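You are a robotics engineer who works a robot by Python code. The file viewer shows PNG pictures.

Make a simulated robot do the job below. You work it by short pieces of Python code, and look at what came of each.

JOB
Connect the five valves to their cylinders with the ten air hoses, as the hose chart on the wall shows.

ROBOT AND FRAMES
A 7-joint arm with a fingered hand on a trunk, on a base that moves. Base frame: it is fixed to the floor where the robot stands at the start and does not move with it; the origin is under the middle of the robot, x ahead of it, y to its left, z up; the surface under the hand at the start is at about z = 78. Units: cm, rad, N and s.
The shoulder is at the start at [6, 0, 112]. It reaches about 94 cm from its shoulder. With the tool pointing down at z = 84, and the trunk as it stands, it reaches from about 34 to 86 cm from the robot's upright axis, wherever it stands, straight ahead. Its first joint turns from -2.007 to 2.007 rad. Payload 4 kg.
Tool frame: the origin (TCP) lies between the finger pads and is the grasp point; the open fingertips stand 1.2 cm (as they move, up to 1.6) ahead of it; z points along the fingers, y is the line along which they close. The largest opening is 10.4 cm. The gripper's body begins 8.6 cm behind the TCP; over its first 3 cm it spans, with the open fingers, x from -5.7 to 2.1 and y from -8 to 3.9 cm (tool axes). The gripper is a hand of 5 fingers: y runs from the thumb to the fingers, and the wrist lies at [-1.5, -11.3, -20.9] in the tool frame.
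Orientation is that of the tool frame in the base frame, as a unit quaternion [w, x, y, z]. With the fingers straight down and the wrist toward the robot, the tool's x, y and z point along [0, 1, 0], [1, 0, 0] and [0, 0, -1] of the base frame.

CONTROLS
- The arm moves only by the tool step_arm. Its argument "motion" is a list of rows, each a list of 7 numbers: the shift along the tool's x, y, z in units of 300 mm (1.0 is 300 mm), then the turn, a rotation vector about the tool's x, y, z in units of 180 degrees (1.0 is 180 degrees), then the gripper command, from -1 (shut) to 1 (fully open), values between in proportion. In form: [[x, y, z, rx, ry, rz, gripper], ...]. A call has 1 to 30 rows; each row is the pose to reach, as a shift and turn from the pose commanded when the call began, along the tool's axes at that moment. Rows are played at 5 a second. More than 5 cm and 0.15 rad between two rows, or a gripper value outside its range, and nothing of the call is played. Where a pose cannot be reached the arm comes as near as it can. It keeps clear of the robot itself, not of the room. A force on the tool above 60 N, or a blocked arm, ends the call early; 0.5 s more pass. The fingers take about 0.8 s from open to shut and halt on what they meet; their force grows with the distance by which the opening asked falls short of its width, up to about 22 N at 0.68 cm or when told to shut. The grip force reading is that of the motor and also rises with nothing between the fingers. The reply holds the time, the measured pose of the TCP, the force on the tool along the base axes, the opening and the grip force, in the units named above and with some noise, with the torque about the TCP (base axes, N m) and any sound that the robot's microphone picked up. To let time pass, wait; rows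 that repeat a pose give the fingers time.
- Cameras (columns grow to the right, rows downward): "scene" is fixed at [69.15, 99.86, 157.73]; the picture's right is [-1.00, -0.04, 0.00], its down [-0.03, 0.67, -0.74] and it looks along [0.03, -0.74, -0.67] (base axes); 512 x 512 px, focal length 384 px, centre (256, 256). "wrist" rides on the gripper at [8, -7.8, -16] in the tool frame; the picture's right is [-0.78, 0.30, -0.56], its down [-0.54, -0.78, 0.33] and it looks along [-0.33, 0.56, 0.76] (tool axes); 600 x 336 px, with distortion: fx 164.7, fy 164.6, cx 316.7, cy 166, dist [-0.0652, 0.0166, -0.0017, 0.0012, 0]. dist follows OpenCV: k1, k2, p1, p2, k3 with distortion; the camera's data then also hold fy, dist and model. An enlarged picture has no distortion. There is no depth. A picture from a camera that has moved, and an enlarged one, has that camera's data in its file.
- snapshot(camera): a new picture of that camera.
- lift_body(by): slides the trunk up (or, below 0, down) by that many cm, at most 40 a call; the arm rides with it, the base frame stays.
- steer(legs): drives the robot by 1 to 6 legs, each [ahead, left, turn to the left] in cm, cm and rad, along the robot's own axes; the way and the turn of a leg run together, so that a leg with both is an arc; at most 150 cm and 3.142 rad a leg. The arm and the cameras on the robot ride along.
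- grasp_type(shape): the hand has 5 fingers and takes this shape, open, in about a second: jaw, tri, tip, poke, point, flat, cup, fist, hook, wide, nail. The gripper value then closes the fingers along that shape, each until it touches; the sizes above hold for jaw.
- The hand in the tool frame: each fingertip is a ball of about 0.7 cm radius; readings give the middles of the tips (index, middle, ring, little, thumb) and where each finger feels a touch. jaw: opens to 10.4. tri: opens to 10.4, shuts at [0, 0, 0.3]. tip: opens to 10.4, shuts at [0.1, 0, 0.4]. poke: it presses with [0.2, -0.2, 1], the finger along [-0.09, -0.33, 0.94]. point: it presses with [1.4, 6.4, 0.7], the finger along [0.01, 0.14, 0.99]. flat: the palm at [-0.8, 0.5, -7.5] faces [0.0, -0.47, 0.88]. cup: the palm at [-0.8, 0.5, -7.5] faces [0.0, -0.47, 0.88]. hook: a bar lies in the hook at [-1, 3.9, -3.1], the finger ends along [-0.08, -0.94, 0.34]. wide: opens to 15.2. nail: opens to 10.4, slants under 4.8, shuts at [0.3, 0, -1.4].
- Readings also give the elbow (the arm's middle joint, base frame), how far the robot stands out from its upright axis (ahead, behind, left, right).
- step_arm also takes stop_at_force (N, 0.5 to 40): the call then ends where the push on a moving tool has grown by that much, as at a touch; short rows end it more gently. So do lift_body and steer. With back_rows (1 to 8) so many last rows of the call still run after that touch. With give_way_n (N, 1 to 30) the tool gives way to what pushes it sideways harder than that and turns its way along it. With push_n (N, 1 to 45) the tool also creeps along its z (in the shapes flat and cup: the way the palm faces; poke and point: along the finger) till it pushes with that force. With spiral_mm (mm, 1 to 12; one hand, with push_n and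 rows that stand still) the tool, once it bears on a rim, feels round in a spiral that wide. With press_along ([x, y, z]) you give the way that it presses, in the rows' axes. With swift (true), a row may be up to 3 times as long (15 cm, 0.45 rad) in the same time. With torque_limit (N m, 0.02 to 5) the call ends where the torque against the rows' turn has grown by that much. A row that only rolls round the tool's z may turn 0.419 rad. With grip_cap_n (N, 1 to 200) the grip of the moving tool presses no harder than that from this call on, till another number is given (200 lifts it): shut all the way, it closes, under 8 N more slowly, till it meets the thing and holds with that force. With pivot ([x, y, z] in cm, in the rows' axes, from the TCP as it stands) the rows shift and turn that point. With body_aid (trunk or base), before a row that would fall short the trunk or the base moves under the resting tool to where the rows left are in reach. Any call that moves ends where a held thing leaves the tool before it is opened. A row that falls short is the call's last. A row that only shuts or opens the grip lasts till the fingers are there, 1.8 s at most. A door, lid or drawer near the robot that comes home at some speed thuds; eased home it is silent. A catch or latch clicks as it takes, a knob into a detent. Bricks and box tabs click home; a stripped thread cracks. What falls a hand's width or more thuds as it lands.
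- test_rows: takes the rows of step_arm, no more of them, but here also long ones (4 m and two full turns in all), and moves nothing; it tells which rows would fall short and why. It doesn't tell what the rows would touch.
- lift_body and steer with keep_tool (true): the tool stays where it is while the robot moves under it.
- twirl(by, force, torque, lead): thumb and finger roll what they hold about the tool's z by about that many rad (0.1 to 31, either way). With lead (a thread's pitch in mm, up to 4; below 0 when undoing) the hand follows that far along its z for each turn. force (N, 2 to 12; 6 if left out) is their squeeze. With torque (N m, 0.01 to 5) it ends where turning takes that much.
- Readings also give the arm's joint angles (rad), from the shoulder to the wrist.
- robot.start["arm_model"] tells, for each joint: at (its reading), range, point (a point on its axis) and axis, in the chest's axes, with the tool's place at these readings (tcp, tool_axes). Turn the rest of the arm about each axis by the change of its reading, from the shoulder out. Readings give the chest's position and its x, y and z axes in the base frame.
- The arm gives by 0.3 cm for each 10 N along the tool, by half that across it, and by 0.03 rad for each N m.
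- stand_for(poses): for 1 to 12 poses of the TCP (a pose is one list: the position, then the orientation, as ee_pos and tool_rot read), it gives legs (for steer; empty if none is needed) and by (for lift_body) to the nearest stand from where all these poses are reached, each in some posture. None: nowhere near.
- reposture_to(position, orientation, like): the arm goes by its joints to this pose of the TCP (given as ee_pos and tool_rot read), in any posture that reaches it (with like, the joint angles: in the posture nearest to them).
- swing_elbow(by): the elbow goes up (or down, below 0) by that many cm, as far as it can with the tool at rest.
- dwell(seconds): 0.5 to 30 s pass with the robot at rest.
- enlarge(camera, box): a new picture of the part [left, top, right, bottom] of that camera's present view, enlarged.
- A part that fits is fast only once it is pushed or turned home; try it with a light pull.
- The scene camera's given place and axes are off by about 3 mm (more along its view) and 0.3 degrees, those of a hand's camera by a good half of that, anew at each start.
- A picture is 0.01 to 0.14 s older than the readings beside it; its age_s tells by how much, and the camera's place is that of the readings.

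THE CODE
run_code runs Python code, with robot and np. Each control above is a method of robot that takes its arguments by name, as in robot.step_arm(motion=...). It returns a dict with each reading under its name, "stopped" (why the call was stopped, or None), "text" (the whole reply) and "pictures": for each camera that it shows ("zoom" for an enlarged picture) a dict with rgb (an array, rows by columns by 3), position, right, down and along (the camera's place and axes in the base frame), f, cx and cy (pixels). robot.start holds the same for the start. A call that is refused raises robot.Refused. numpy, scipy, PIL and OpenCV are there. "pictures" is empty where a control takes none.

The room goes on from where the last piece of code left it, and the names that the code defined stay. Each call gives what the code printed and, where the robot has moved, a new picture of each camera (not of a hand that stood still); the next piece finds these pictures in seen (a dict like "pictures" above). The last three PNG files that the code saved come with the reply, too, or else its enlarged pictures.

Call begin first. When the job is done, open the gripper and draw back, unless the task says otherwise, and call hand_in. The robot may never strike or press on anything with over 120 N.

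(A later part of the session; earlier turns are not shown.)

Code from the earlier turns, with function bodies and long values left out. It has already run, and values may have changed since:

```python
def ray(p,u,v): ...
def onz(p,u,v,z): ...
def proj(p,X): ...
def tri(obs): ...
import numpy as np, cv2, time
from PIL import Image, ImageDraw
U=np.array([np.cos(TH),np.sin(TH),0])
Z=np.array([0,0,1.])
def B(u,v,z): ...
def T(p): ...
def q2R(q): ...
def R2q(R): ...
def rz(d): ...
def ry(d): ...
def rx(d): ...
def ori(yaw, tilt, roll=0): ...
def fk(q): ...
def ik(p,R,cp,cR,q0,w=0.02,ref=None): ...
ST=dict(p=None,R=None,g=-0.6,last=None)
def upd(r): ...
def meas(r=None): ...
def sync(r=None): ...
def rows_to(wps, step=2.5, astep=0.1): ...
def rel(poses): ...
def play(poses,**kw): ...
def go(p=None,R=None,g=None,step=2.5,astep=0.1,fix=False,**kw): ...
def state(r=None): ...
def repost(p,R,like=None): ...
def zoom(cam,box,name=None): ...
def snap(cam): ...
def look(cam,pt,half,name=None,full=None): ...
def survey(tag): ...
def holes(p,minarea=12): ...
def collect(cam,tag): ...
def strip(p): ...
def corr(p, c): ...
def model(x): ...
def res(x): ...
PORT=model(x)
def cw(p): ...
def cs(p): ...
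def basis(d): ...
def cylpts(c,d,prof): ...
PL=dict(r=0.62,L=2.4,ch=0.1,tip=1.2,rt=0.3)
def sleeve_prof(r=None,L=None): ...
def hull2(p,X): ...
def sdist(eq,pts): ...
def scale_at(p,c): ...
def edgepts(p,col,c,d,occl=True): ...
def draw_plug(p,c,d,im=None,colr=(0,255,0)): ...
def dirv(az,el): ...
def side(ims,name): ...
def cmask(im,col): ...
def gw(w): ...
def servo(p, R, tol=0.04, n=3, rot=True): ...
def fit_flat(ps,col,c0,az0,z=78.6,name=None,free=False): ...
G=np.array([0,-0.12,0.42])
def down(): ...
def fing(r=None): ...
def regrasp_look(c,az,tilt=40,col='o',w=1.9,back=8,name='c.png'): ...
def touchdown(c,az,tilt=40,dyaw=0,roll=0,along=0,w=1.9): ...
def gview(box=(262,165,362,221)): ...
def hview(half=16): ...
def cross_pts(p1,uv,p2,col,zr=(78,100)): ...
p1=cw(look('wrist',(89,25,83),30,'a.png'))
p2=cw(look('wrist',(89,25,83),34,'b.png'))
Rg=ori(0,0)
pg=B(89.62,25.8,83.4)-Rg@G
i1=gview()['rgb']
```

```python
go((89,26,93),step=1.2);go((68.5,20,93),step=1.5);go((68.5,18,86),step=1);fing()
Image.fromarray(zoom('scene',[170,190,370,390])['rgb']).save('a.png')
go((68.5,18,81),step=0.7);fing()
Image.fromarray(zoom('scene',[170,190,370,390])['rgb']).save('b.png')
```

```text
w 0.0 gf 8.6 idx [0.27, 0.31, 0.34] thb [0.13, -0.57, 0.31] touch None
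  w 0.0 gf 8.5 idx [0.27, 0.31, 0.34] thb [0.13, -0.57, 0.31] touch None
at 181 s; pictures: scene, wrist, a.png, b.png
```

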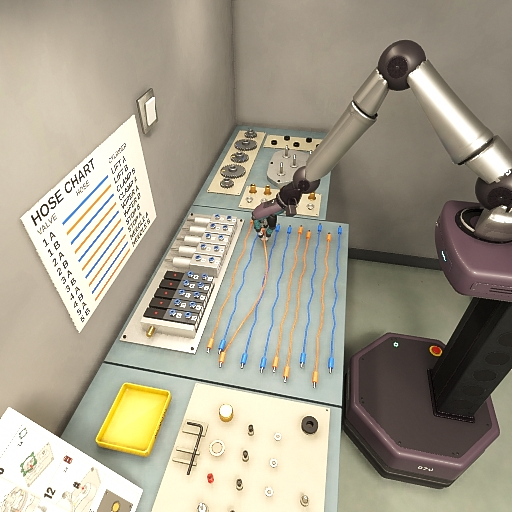

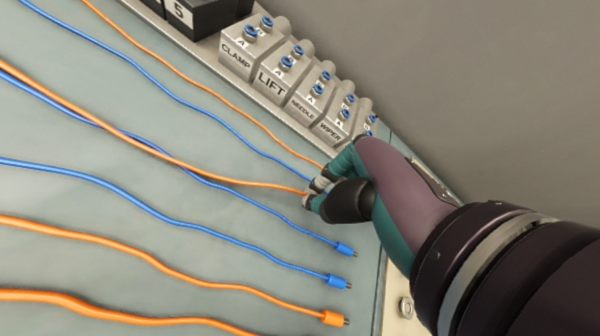

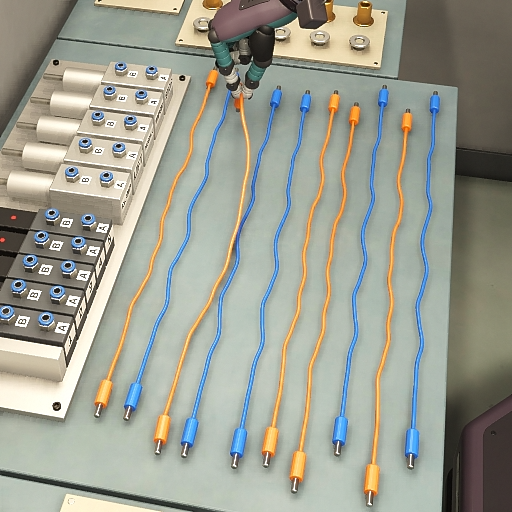

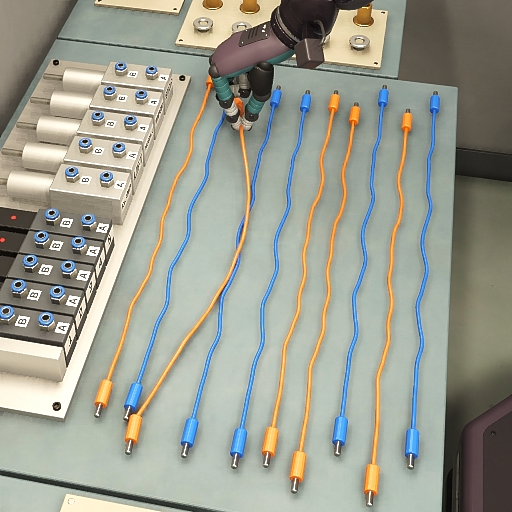

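```python
go((68.3,17,79.8),step=0.7);r=play([(ST['p'],ST['R'],gw(1.9))]*2);go((68.3,17,84),step=1);go((64,24,90),ori(0,-20));r=upd(robot.dwell(seconds=1))
Image.fromarray(zoom('scene',[170,190,370,390])['rgb']).save('a.png')
pa=cw(look('wrist',(69,11,78.6),35,'b.png'))
```

```text
at 190 s; pictures: scene, wrist, a.png, b.png
```

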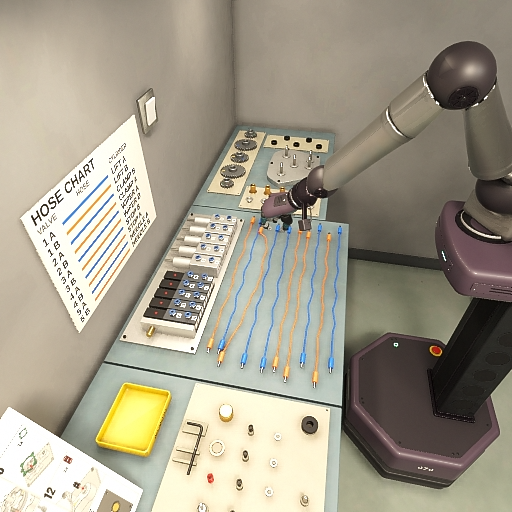

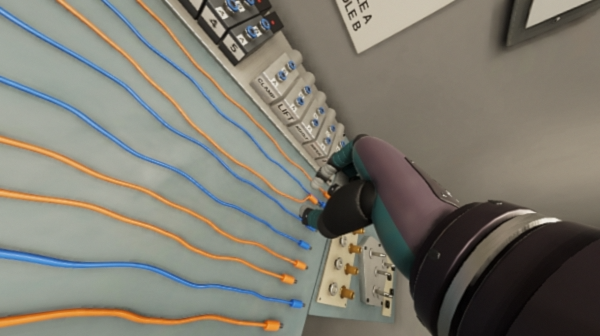

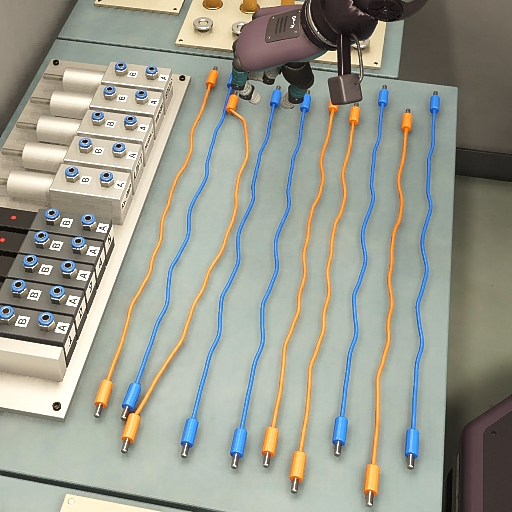

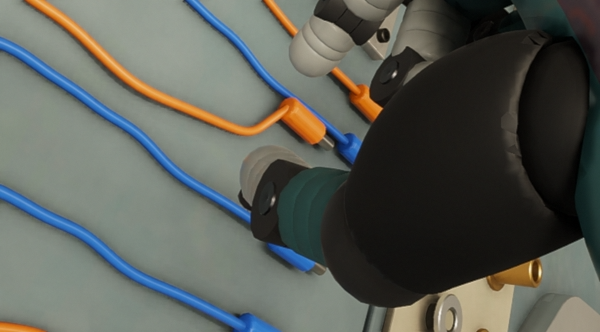

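```python
go((72,4,89),ori(0,0));r=upd(robot.dwell(seconds=.5));state()
pa=cw(look('wrist',(70,11,78.6),35,'a.png'))
c3,az3=fit_flat([pa],'o',(70.3,11.8,78.6),-90,name='b.png')
c2,az2=fit_flat([pa],'b',(71.5,7.8,78.6),-90,name='c.png')
```

```text
t 192.9 tcp [71.91  4.03 89.23] F [-0.2  0.   0.3] M [-0.02  0.01  0.02] w 2.34 gf 0.0 q [ 0.8   0.98  0.51  1.39 -0.2   0.28 -0.44] elb [ 34.   7. 132.] chest [  7.1  27.5 112. ]
plug [70.57 11.85 78.6 ] az -89.9 el 0 res 0.53
plug [71.37  6.93 78.6 ] az -90.1 el 0 res 0.5
at 193 s; pictures: scene, wrist, a.png, b.png, c.png
```

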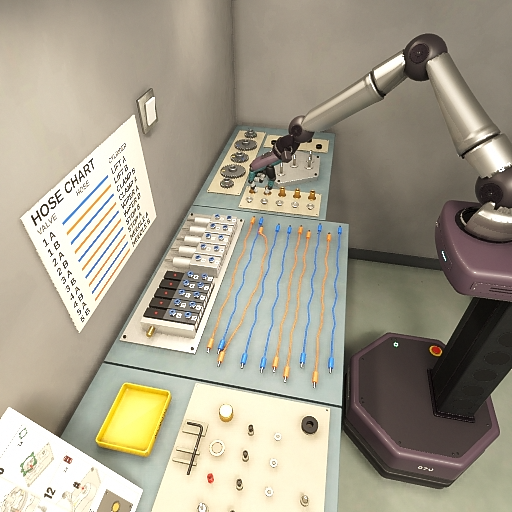

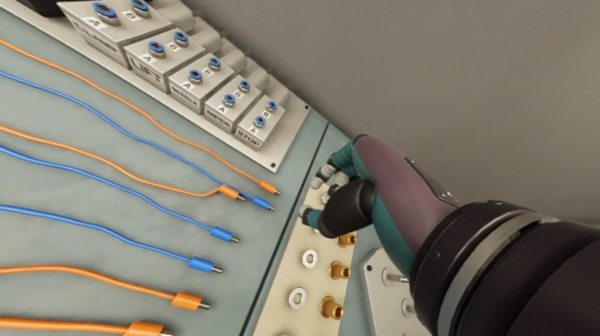

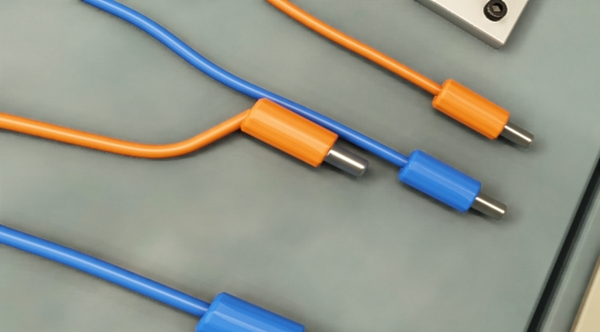

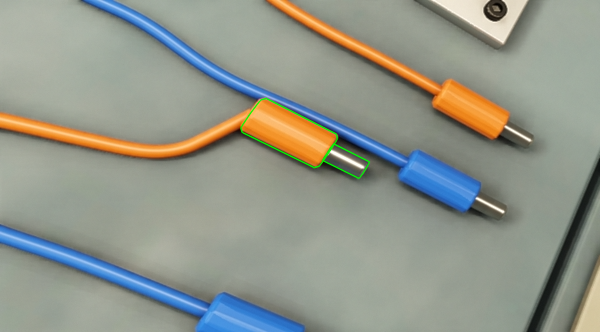

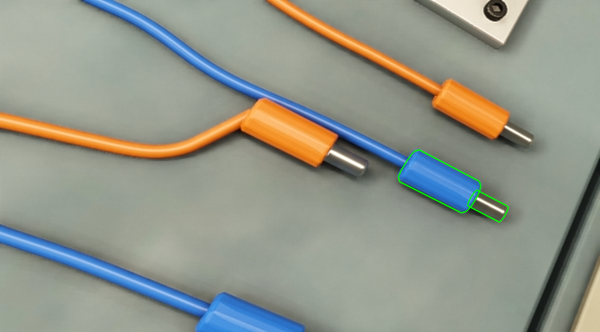

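```python
Rg=ori(0,0);pg=B(70.45,11.85,79.35)-Rg@G
go(T(pg)+[0,0,3],Rg,gw(2.0));print(servo(pg+3*Z,Rg,n=2));r=go(T(ST['p'])-[0,0,3],step=0.4,stop_at_force=2);state();fing()
r=go(T(ST['p'])+[-2.3,0,0],step=0.25,stop_at_force=4);fing()
go(T(ST['p'])+[0.2,0,3],step=1);go((70,4,89),ori(0,0));r=upd(robot.dwell(seconds=.5))
pa=cw(look('wrist',(69,11,78.6),35,'a.png'))
c3,az3=fit_flat([pa],'o',(68.5,11.8,78.6),-90,name='b.png')
```

```text
[ 0.019 -0.02   0.11 ]
t 198.1 tcp [70.44 11.76 79.55] F [-0.6  0.2  1.1] M [ 0.04  0.01 -0.03] w 2.19 gf 0.1 q [ 0.6   1.07  0.34  1.54 -0.19 -0.03 -0.33] elb [ 38.  10. 129.] chest [  7.1  27.5 112. ]
  w 2.19 gf 0.1 idx [0.01, 1.67, 0.41] thb [0.04, -1.84, 0.22] touch None
  w 2.15 gf 0.0 idx [0.01, 1.67, 0.41] thb [0.04, -1.84, 0.22] touch None
plug [68.79 11.84 78.6 ] az -93.6 el 0 res 1.01
at 205 s; pictures: scene, wrist, a.png, b.png
```

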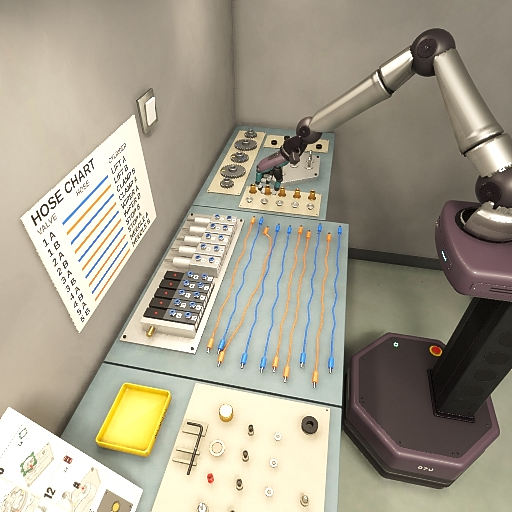

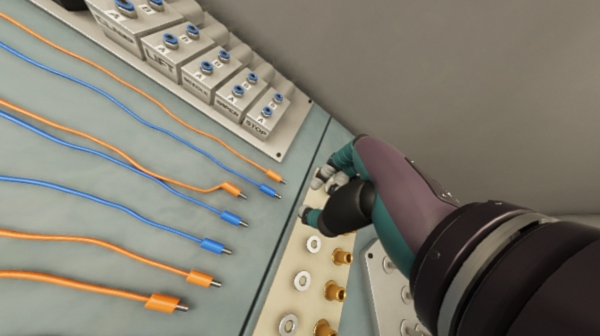

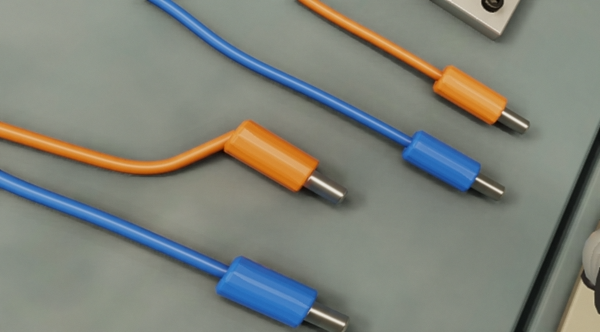

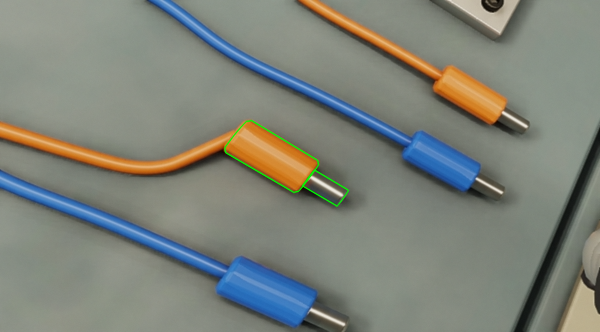

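```python
def heights(r=None):
    r=ST['last'] if r is None else r
    mp,mR=meas(r);return [round(float((mp+mR@np.array(r['fingertips'][i]))[2]),2) for i in (0,4)]
go((68,14,88),ori(0,-45))
touchdown(c3,az3+180,tilt=-55,roll=-4,along=-0.1);print(heights())
r=play([(ST['p'],ST['R'],-1)]*1,grip_cap_n=4);r=upd(robot.dwell(seconds=.6));state();fing();print(heights())
r=go(T(ST['p'])-[0,0,0.4],step=0.08,stop_at_force=1.5);state();fing();print(heights())
i0=gview()['rgb']
r=go(T(ST['p'])+[0,0,1.2],step=0.3);state();fing()
gv=gview();side([i0,gv['rgb']],'a.png')
```

```text
servo [ 0.005 -0.099  0.079]
STOPPED: stopped in row 9: the force on the tool changed by as much as was asked; the commanded pose now lies on the row's line, as far along as the tool got
t 213.9 tcp [68.81 12.06 79.17] F [ 0.  -0.9  0.6] M [0.01 0.02 0.02] w 2.05 gf 0.1 q [-0.82  1.74 -1.13  1.59  0.47  0.01  0.19] elb [ 36.  53. 106.] chest [  7.2  27.6 112. ]
  w 2.05 gf 0.1 idx [0.01, 1.67, 0.41] thb [-0.13, -1.74, 0.29] touch [None, None, None, None, [0.29, -2.08, 1.18]]
[79.04, 78.99]
t 215.8 tcp [68.83 12.07 79.19] F [ 0.3 -0.3  1. ] M [ 0.   -0.02 -0.02] w 0.67 gf 3.9 q [-0.82  1.74 -1.13  1.59  0.47  0.01  0.19] elb [ 36.  53. 106.] chest [  7.2  27.6 112. ]
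  w 0.67 gf 3.9 idx [0.1, 1.06, 0.43] thb [-0.03, -1.06, 0.27] touch [[0.21, 0.69, 0.49], None, None, None, [0.14, -0.6, 0.39]]
[78.94, 78.98]
STOPPED: stopped in row 4: the force on the tool changed by as much as was asked; the commanded pose now lies on the row's line, as far along as the tool got
t 217.1 tcp [68.76 12.13 79.11] F [ 0.6 -0.7  1. ] M [-0.01  0.01  0.02] w 0.66 gf 4.2 q [-0.83  1.74 -1.13  1.59  0.47  0.01  0.19] elb [ 36.  53. 106.] chest [  7.2  27.6 112. ]
  w 0.66 gf 4.2 idx [0.1, 1.06, 0.43] thb [-0.14, -1.14, 0.24] touch [[0.08, 0.71, 0.49], None, None, None, [-0.06, -0.48, 0.39]]
[78.86, 79.0]
t 218.3 tcp [68.91 12.06 80.38] F [ 0.4 -0.   0.2] M [ 0.03 -0.01 -0.01] w 0.5 gf 3.8 q [-0.82  1.7  -1.13  1.61  0.46  0.01  0.17] elb [ 37.  53. 107.] chest [  7.2  27.6 112. ]
  w 0.5 gf 3.8 idx [0.1, 1.06, 0.43] thb [0.04, -1.08, 0.27] touch [[0.3, 0.59, 0.42], None, None, None, [0.16, -0.5, 0.53]]
at 218 s; pictures: scene, wrist, a.png
```

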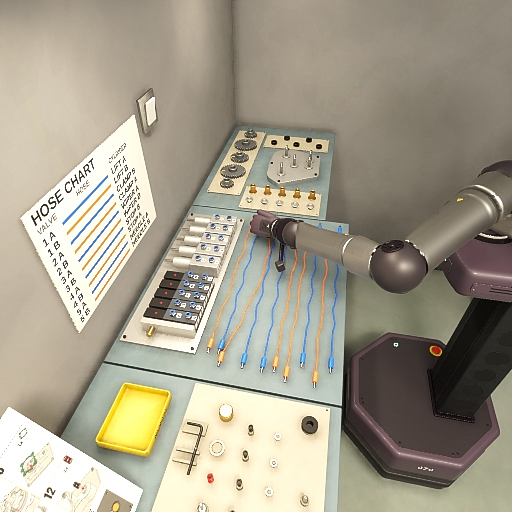

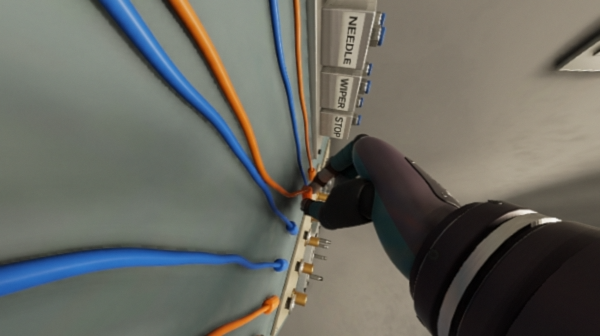

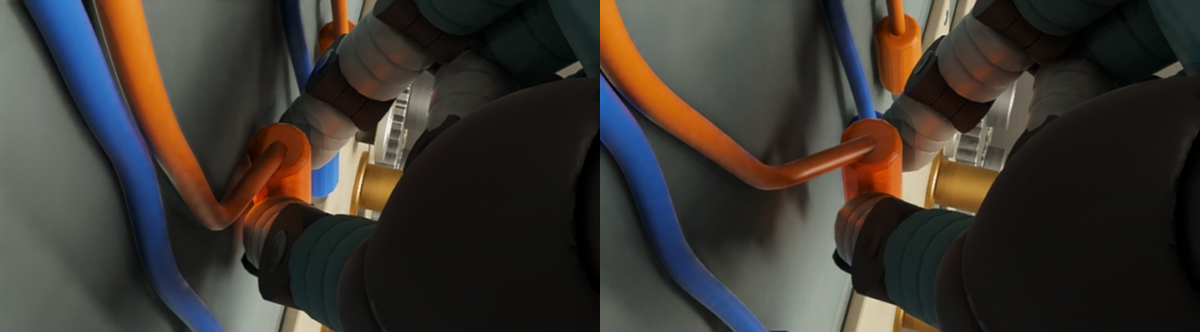

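```python
go((69,13,87),step=1.5);tgt=PORT['STOPA']+[-0.03,0.29,0];go((tgt[0],tgt[1],87),step=1.5);Rk=ST['R']
go((tgt[0],tgt[1],85.9),step=0.6);print(servo(B(tgt[0],tgt[1],85.9),Rk,n=1,rot=False));state();fing()
i0=gview()['rgb']
r=go(T(ST['p'])-[0,0,1.0],step=0.1,stop_at_force=1.2);state();fing();print(heights())
i1=gview()['rgb'];side([i0,i1],'a.png')
```

```text
[-0.065 -0.043 -0.13 ]
t 223.8 tcp [80.6  14.36 86.03] F [0.3 0.7 0.2] M [ 0.04 -0.02 -0.01] w 0.67 gf 3.0 q [-0.65  1.64 -1.25  1.19  0.36  0.31  0.16] elb [ 41.  48. 109.] chest [  7.3  27.6 112. ]
  w 0.67 gf 3.0 idx [0.1, 1.06, 0.43] thb [0.01, -1.14, 0.29] touch [[0.2, 0.66, 0.45], None, None, None, [0.18, -0.55, 0.39]]
STOPPED: stopped in row 9: the force on the tool changed by as much as was asked; the commanded pose now lies on the row's line, as far along as the tool got
t 226.1 tcp [80.57 14.41 85.4 ] F [-0.8  0.1  1.4] M [-0.04  0.02 -0.02] w 0.56 gf 3.1 q [-0.65  1.65 -1.25  1.19  0.36  0.31  0.17] elb [ 41.  49. 109.] chest [  7.3  27.6 112. ]
  w 0.56 gf 3.1 idx [0.07, 0.96, 0.44] thb [-0.09, -1.06, 0.23] touch [[0.19, 0.53, 0.48], None, None, None, [0.09, -0.51, 0.38]]
[85.16, 85.27]
at 226 s; pictures: scene, wrist, a.png
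```

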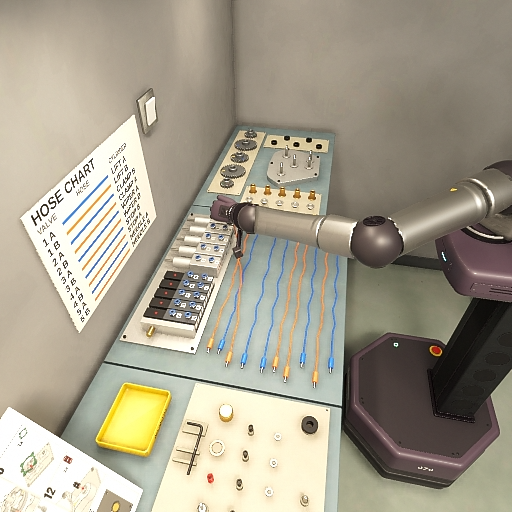

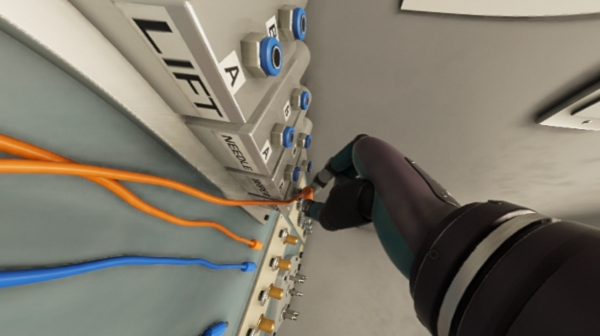

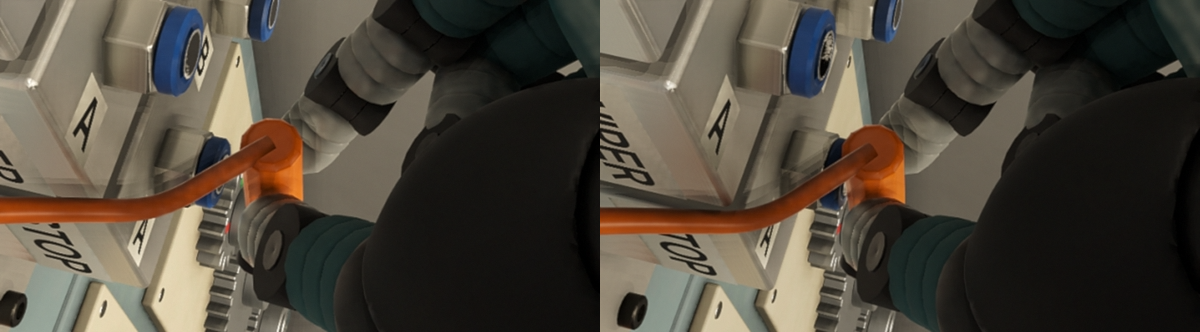

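```python
ims=[]
for i in range(5):
    r=play([(ST['p']-0.11*Z,ST['R'],-1)]*3);mp=T(meas()[0]);print(mp.round(2),T(r.get('mean force',r['wrist_force'])).round(1),heights());fing()
    ims.append(gview()['rgb'][60:300,170:410])
    if T(r.get('mean force',r['wrist_force']))[2]>12: break
side(ims,'a.png')
```

```text
[80.46 14.28 85.45] [ 0.5 -0.8  3.2] [85.24, 85.25]
  w 0.54 gf 4.0 idx [0.11, 1.11, 0.35] thb [-0.05, -0.99, 0.3] touch [[0.14, 0.61, 0.57], None, None, None, [0.04, -0.5, 0.5]]
[80.43 14.2  85.3 ] [ 0.1 -0.2  4.5] [85.09, 85.1]
  w 0.64 gf 3.9 idx [0.11, 1.11, 0.35] thb [-0.05, -0.99, 0.3] touch [[0.16, 0.59, 0.49], None, None, None, [-0.02, -0.49, 0.38]]
[80.43 14.37 85.31] [ 0.3 -0.7  7.3] [85.1, 85.2]
  w 0.62 gf 4.5 idx [0.11, 1.11, 0.35] thb [-0.18, -0.99, 0.32] touch [[0.08, 0.63, 0.47], None, None, None, [0.05, -0.51, 0.38]]
[80.46 14.37 85.27] [-0.5 -0.4  7.9] [85.06, 85.15]
  w 0.56 gf 3.8 idx [0.11, 1.11, 0.35] thb [-0.22, -1.13, 0.38] touch [[0.06, 0.59, 0.45], None, None, None, [0.02, -0.48, 0.46]]
[80.57 14.42 84.8 ] [-0.9 -0.2  4.7] [84.5, 84.47]
  w 0.36 gf 3.3 idx [0.16, 0.95, 0.41] thb [0.12, -1.05, 0.28] touch [[0.36, 0.54, 0.65], None, None, None, [0.21, -0.53, 0.52]]
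at 230 s; pictures: scene, wrist, a.png
```

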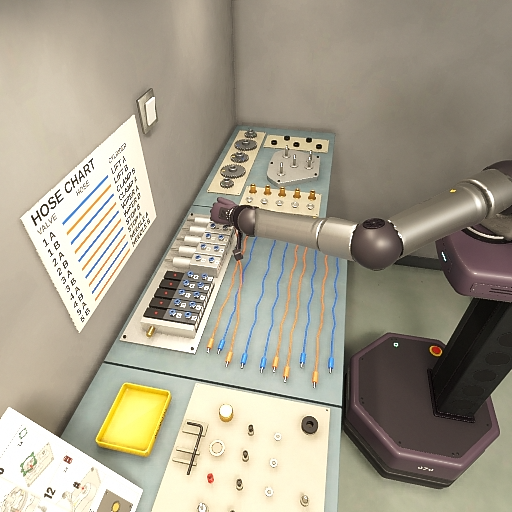

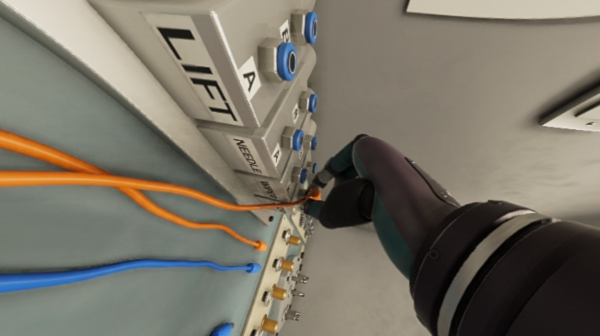

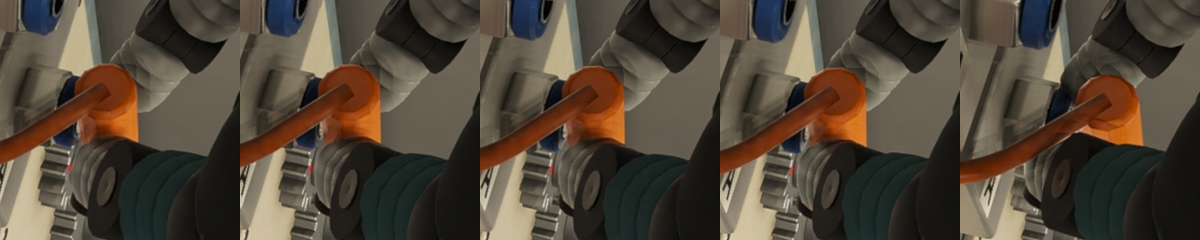

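```python
sync();p0=ST['p'].copy()
r=play([(p0,ST['R'],gw(1.0))]*2);print(T(meas()[0]),heights());fing();i0=gview()['rgb'][60:300,170:410]
dz=84.75-np.mean(heights())
r=play([(p0+dz*Z,ST['R'],gw(1.0))]*2);print(T(meas()[0]),heights());fing();i1=gview()['rgb'][60:300,170:410]
r=play([(ST['p'],ST['R'],-1)]*1,grip_cap_n=5);r=upd(robot.dwell(seconds=.5));state();fing();print(heights());i2=gview()['rgb'][60:300,170:410]
side([i0,i1,i2],'a.png')
```

```text
[80.527 14.391 84.61 ] [84.42, 84.33]
  w 1.36 gf 0.0 idx [0.09, 1.29, 0.36] thb [-0.02, -1.4, 0.34] touch None
[80.594 14.544 85.16 ] [84.97, 84.88]
  w 1.23 gf 0.1 idx [0.09, 1.29, 0.36] thb [-0.02, -1.4, 0.34] touch None
t 233.5 tcp [80.59 14.54 85.16] F [ 0.3 -0.1  0.2] M [-0.02 -0.01 -0.03] w 0.98 gf 4.5 q [-0.65  1.66 -1.26  1.18  0.36  0.31  0.18] elb [ 41.  48. 109.] chest [  7.3  27.6 112. ]
  w 0.98 gf 4.5 idx [0.03, 1.06, 0.38] thb [-0.01, -1.21, 0.25] touch [[0.0, 0.54, 0.41], None, None, None, [0.09, -0.59, 0.3]]
[84.99, 84.94]
at 234 s; pictures: scene, wrist, a.png
```

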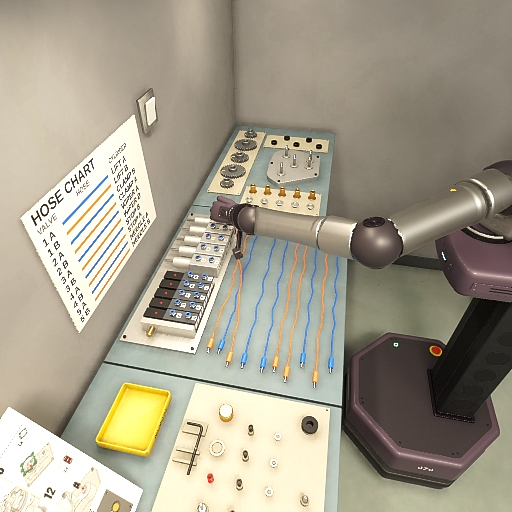

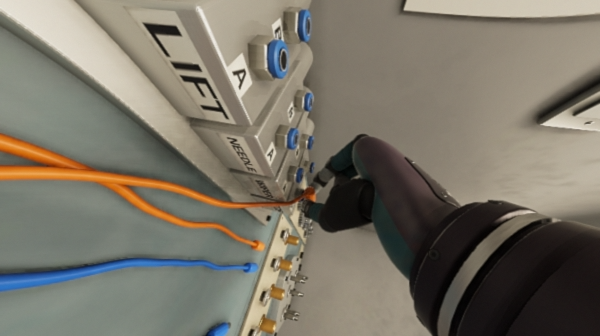

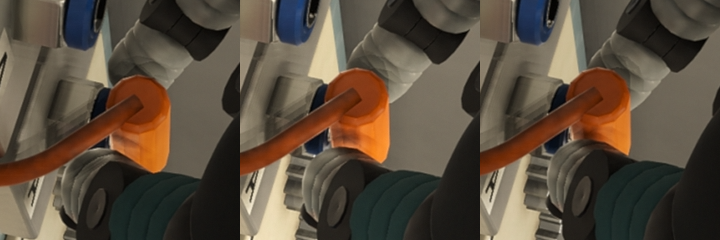

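```python
HELD={}
def set_held(c_tab,d):
    mp,mR=meas();HELD['c']=mR.T@(B(*c_tab)-mp);HELD['d']=mR.T@d
def upright(yaw):
    # tool orientation that points the held plug straight down; tool y has azimuth yaw from U
    d=HELD['d'];y=np.array([0,1.,0]);y=y-d*(y@d);y/=np.linalg.norm(y)
    Mt=np.stack([d,y,np.cross(d,y)],1);yw=rz(yaw)@U;Mw=np.stack([-Z,yw,np.cross(-Z,yw)],1)
    return Mw@Mt.T
def tip_tool(): return HELD['c']+HELD['d']*(PL['L']/2+PL['tip'])
def tcp_for(tip_tab,R): return T(B(*tip_tab)-R@tip_tool())
mp,mR=meas();cc=T(mp+mR@np.array([0.05,-0.05,0.36]));cc[1]-=0.0;set_held(cc,dirv(np.radians(az3),0));print(HELD)
r=play([(ST['p'],ST['R'],-1)]*2,grip_cap_n=9)
go(T(ST['p'])+[0,0,5],step=1.2)
Ri=upright(0);go(tcp_for(PORT['NEEDLEB']+[0,0,3],Ri),Ri,step=1.2,astep=0.08);state();fing()
mp,mR=meas();cc=T(mp+mR@HELD['c'])
pb=cs(look('scene',cc-[0,0,1.5],22));pa=cw(look('wrist',cc-[0,0,1],28))
side([draw_plug(p,mp+mR@HELD['c'],mR@HELD['d']) for p in (pa,pb)],'a.png')
```

```text
{'c': array([ 0.05, -0.05,  0.36]), 'd': array([-0.578, -0.001,  0.816])}
t 241.2 tcp [84.7  23.77 89.92] F [ 0.5 -0.4 -0.3] M [-0.01  0.01  0.  ] w 0.76 gf 9.0 q [ 0.4   1.22  0.29  0.92  0.78  0.65 -0.7 ] elb [ 43.  14. 124.] chest [  7.2  27.5 112.1]
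  w 0.76 gf 9.0 idx [0.07, 0.99, 0.37] thb [-0.03, -1.14, 0.32] touch [[0.06, 0.55, 0.45], None, None, None, [0.15, -0.57, 0.28]]
at 241 s; pictures: scene, wrist, a.png
```

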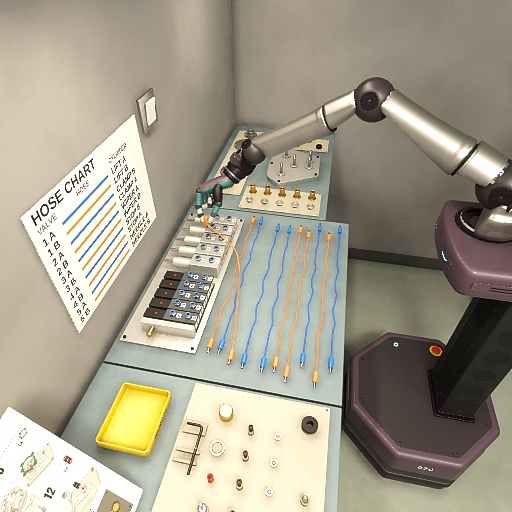

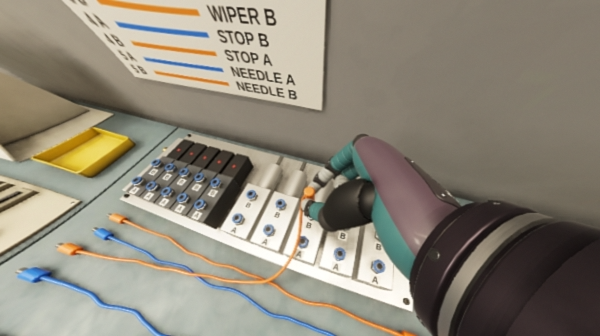

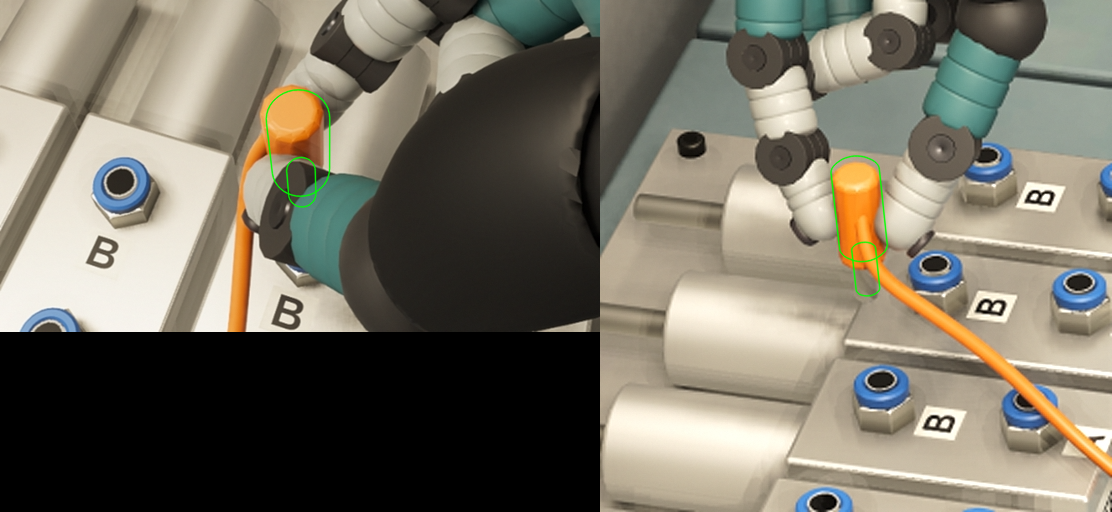

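```python
def hv(half=16,dz=-0.5):
    mp,mR=meas();return look('scene',T(mp+mR@HELD['c'])+[0,0,dz],half)['rgb']
i0=hv()
Ri=upright(-45);go(tcp_for(PORT['NEEDLEB']+[0,0,3],Ri),Ri,step=1.2,astep=0.08);fing();i1=hv()
Ri=upright(30);go(tcp_for(PORT['NEEDLEB']+[0,0,3],Ri),Ri,step=1.2,astep=0.08);fing();i2=hv()
side([i0,i1,i2],'a.png')
```

```text
w 0.76 gf 9.2 idx [0.07, 0.99, 0.37] thb [-0.03, -1.14, 0.32] touch [[0.12, 0.61, 0.4], None, None, None, [0.14, -0.6, 0.28]]
OFF by 0.34 0.086
t: 247.7
ee_pos: [87.14, 10.16, 89.83]
tool_rot: [-0.242, 0.574, 0.761, 0.183]
wrist_force: [0.6, -0.8, -0.5]
moment: [-0.02, 0.02, 0.0]
width: 0.75
gripper_force: 9.1
shape: tip
fingertips: [[0.07, 0.99, 0.37], [-0.81, -0.18, -5.86], [-2.5, -0.42, -6.56], [-3.71, -0.56, -6.91], [-0.03, -1.14, 0.32]
  w 0.75 gf 9.1 idx [0.07, 0.99, 0.37] thb [-0.03, -1.14, 0.32] touch [[0.12, 0.61, 0.39], None, None, None, [0.1, -0.56, 0.32]]
at 248 s; pictures: scene, wrist, a.png
```

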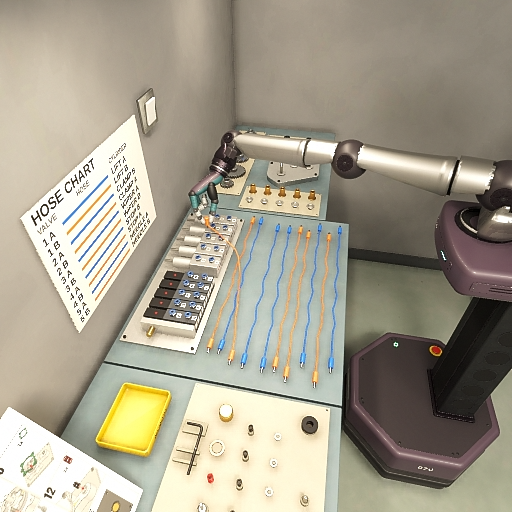

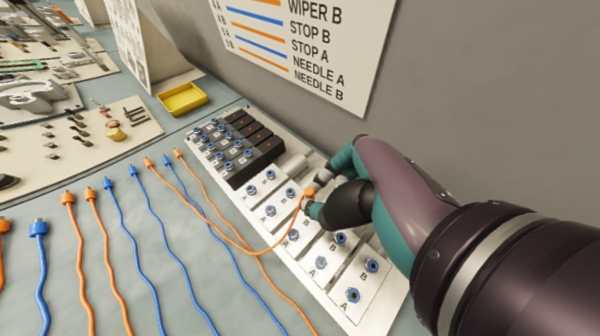

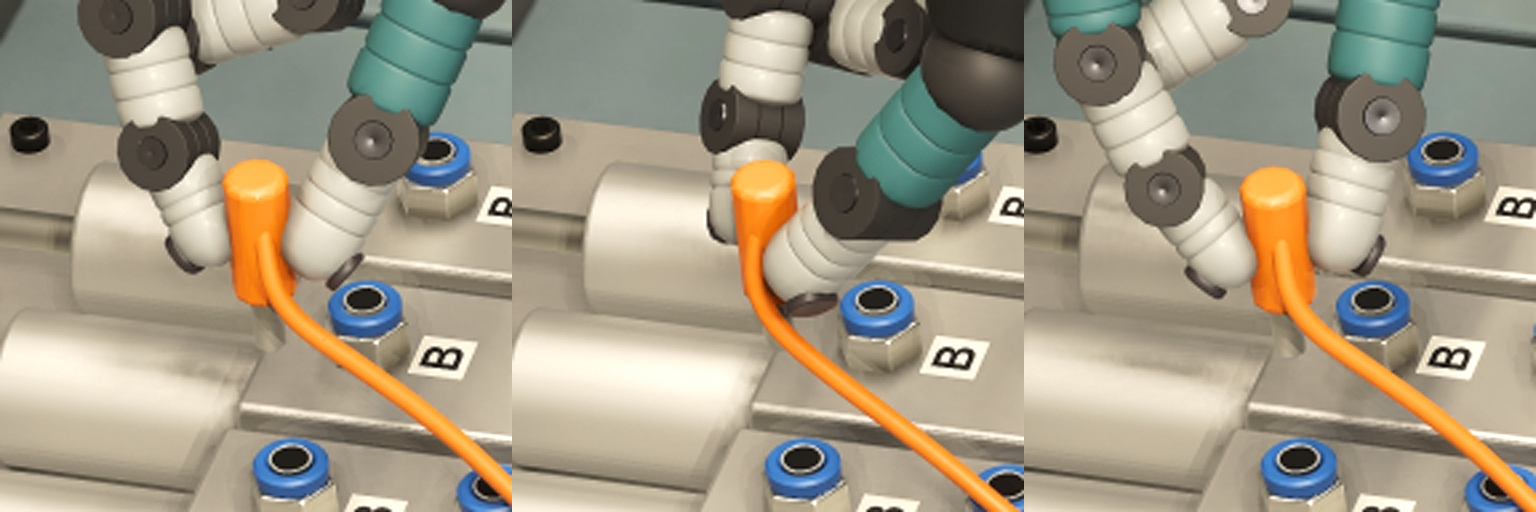

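```python
Ri=upright(0);go(T(ST['p'])+[0,0,2],Ri,step=1.2,astep=0.08)
go((72,14,91),ori(0,-55),step=1.2,astep=0.08);fing();i0=gview()['rgb']
Image.fromarray(zoom('scene',[170,170,390,390])['rgb']).save('b.png')
go((70,9,88),step=1.0);fing();i1=gview()['rgb']
side([i0,i1],'a.png');Image.fromarray(zoom('scene',[170,170,390,390])['rgb']).save('c.png')
```

```text
w 0.75 gf 9.1 idx [0.07, 0.99, 0.37] thb [-0.03, -1.14, 0.32] touch [[0.12, 0.64, 0.39], None, None, None, [0.11, -0.44, 0.3]]
  w 0.75 gf 9.0 idx [0.07, 0.99, 0.37] thb [-0.03, -1.14, 0.32] touch [[0.17, 0.55, 0.38], None, None, None, [0.09, -0.47, 0.24]]
at 257 s; pictures: scene, wrist, b.png, a.png, c.png
```

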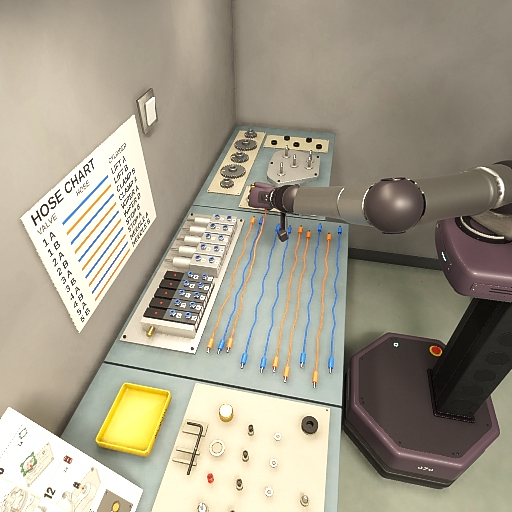

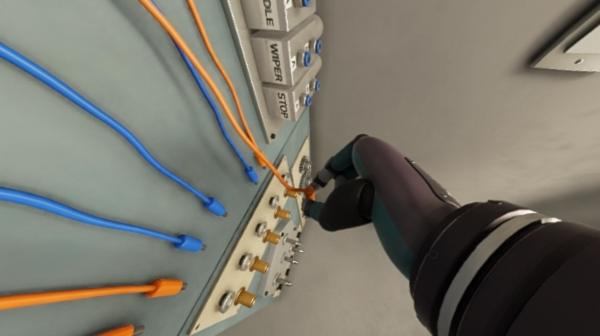

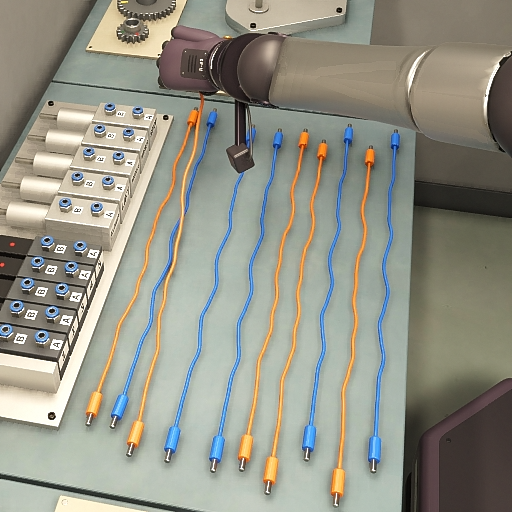

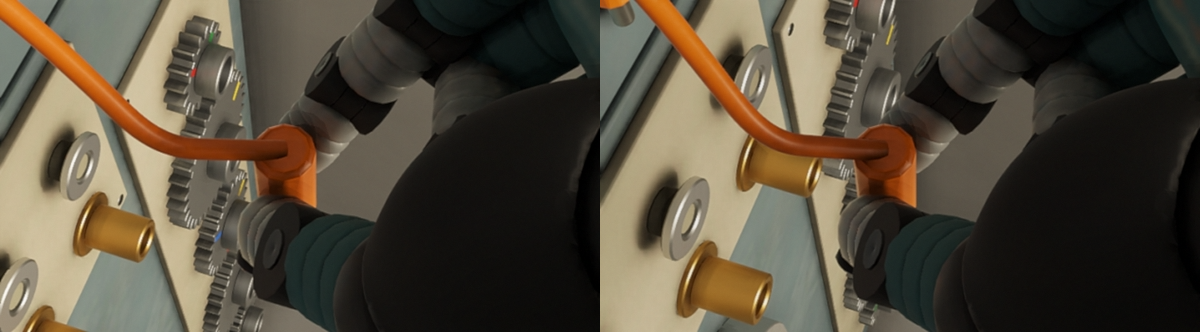

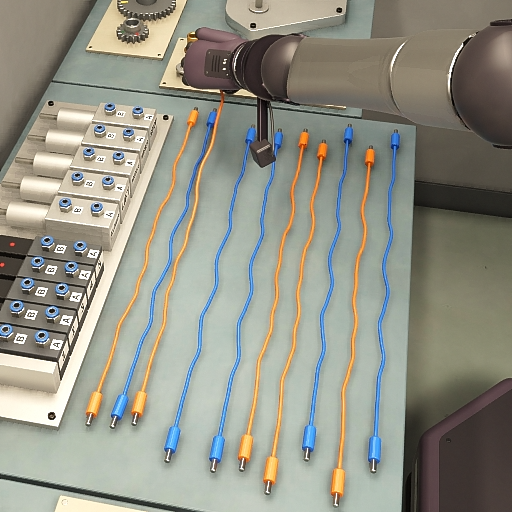

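```python
ims=[]
for z in (83,81,80):
    go((68.5,9,z),step=1.0);fing();ims.append(gview()['rgb'][:,:400])
side(ims,'a.png')
```

```text
w 0.75 gf 8.4 idx [0.07, 0.99, 0.37] thb [-0.03, -1.14, 0.32] touch [[0.14, 0.64, 0.45], None, None, None, [0.02, -0.44, 0.33]]
  w 0.75 gf 8.7 idx [0.07, 0.99, 0.37] thb [-0.03, -1.14, 0.32] touch [[0.12, 0.51, 0.41], None, None, None, [0.1, -0.43, 0.32]]
  w 0.75 gf 9.2 idx [0.07, 0.99, 0.37] thb [-0.03, -1.14, 0.32] touch [[0.01, 0.62, 0.43], None, None, None, [0.06, -0.5, 0.31]]
at 261 s; pictures: scene, wrist, a.png
```

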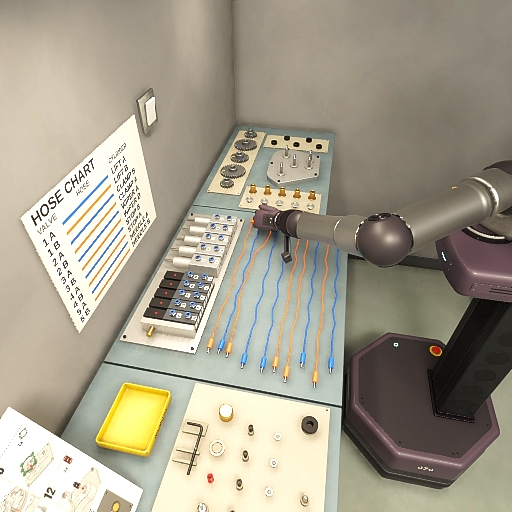

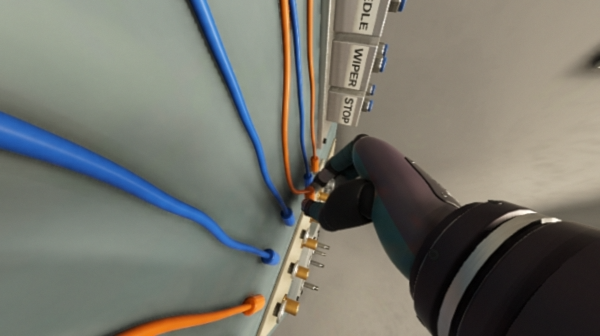

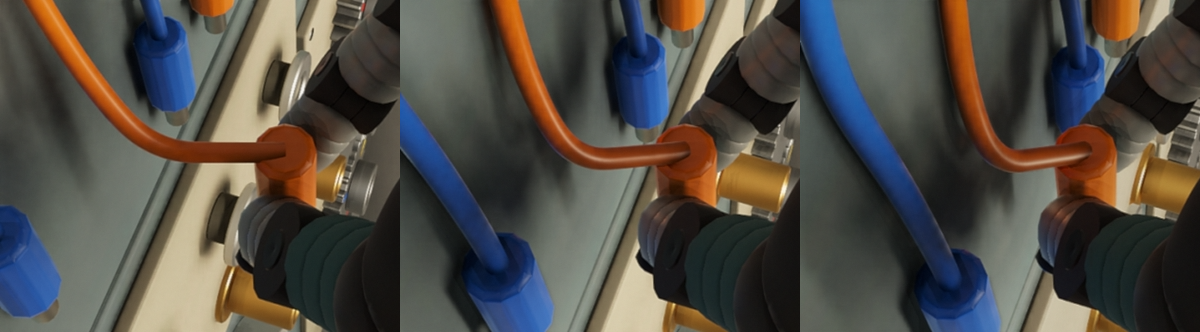

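```python
ims=[]
for yw in (30,55):
    go((68.5,9,80.3),ori(yw,-55),astep=0.08);fing();ims.append(gview()['rgb'][:,:400])
Image.fromarray(look('scene',(66,14,80),40)['rgb']).save('b.png')
go((68.5,9,84),step=1);ims.append(gview()['rgb'][:,:400])
side(ims,'a.png')
```

```text
w 0.75 gf 8.8 idx [0.07, 0.99, 0.37] thb [-0.03, -1.14, 0.32] touch [[0.07, 0.65, 0.36], None, None, None, [0.1, -0.5, 0.34]]
  w 0.75 gf 8.8 idx [0.07, 0.99, 0.37] thb [0.12, -1.1, 0.32] touch [[0.1, 0.65, 0.45], None, None, None, [0.11, -0.5, 0.3]]
at 269 s; pictures: scene, wrist, b.png, a.png
```

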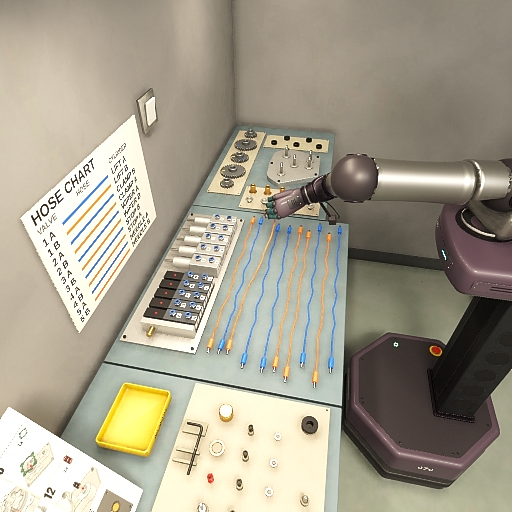

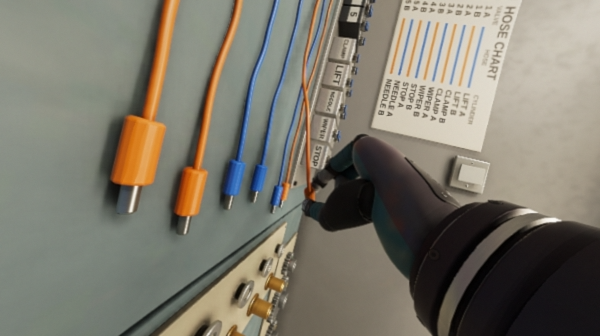

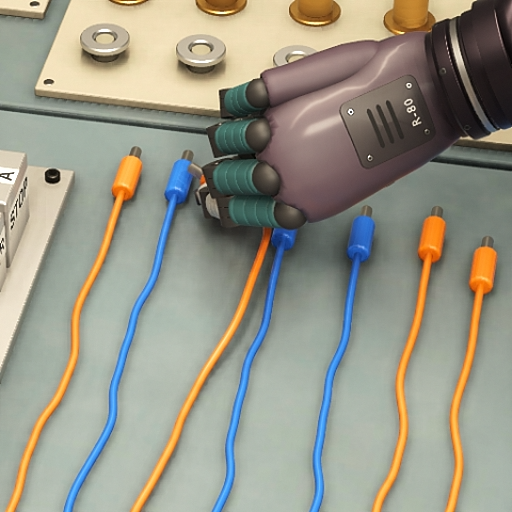

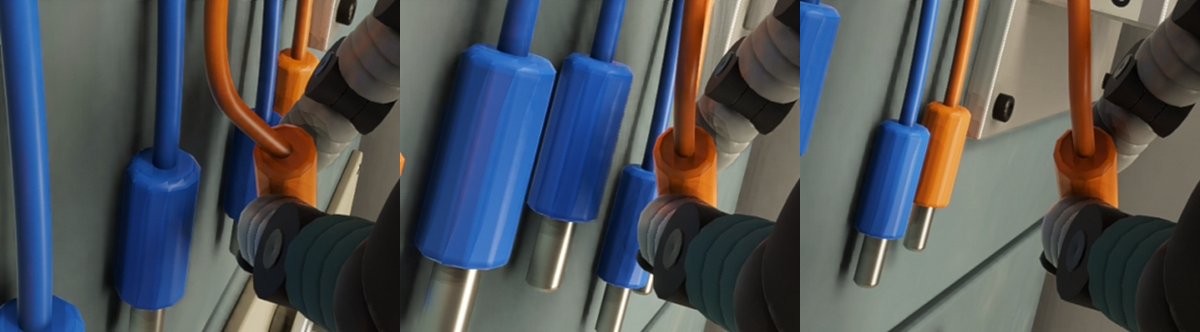

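```python
go((70,13,90),ori(0,-55),step=1.2,astep=0.08);fing();i0=gview()['rgb']
Ri=upright(-20);go(tcp_for(PORT['NEEDLEB']+[0,0,3],Ri),Ri,step=1.2,astep=0.08);state();fing()
mp,mR=meas();cc=T(mp+mR@HELD['c'])
pb=cs(look('scene',cc-[0,0,1.5],22));pa=cw(look('wrist',cc-[0,0,1],28))
side([i0,gview()['rgb']],'b.png')
side([draw_plug(p,mp+mR@HELD['c'],mR@HELD['d']) for p in (pa,pb)],'a.png')
```

```text
w 0.66 gf 8.7 idx [0.07, 0.99, 0.37] thb [-0.01, -1.08, 0.36] touch [[0.11, 0.59, 0.38], None, None, None, [0.05, -0.57, 0.28]]
t 276.9 tcp [84.66 23.55 89.82] F [ 0.1 -0.8 -0.9] M [0.01 0.   0.02] w 0.85 gf 4.2 q [ 0.52  1.15  0.54  1.2   0.37  0.17 -0.24] elb [ 41.  12. 127.] chest [  7.2  27.5 112.2]
  w 0.85 gf 4.2 idx [0.05, 1.15, 0.45] thb [0.12, -1.14, 0.29] touch [[0.17, 0.61, 0.47], None, None, None, [0.15, -0.58, 0.33]]
at 277 s; pictures: scene, wrist, b.png, a.png
```

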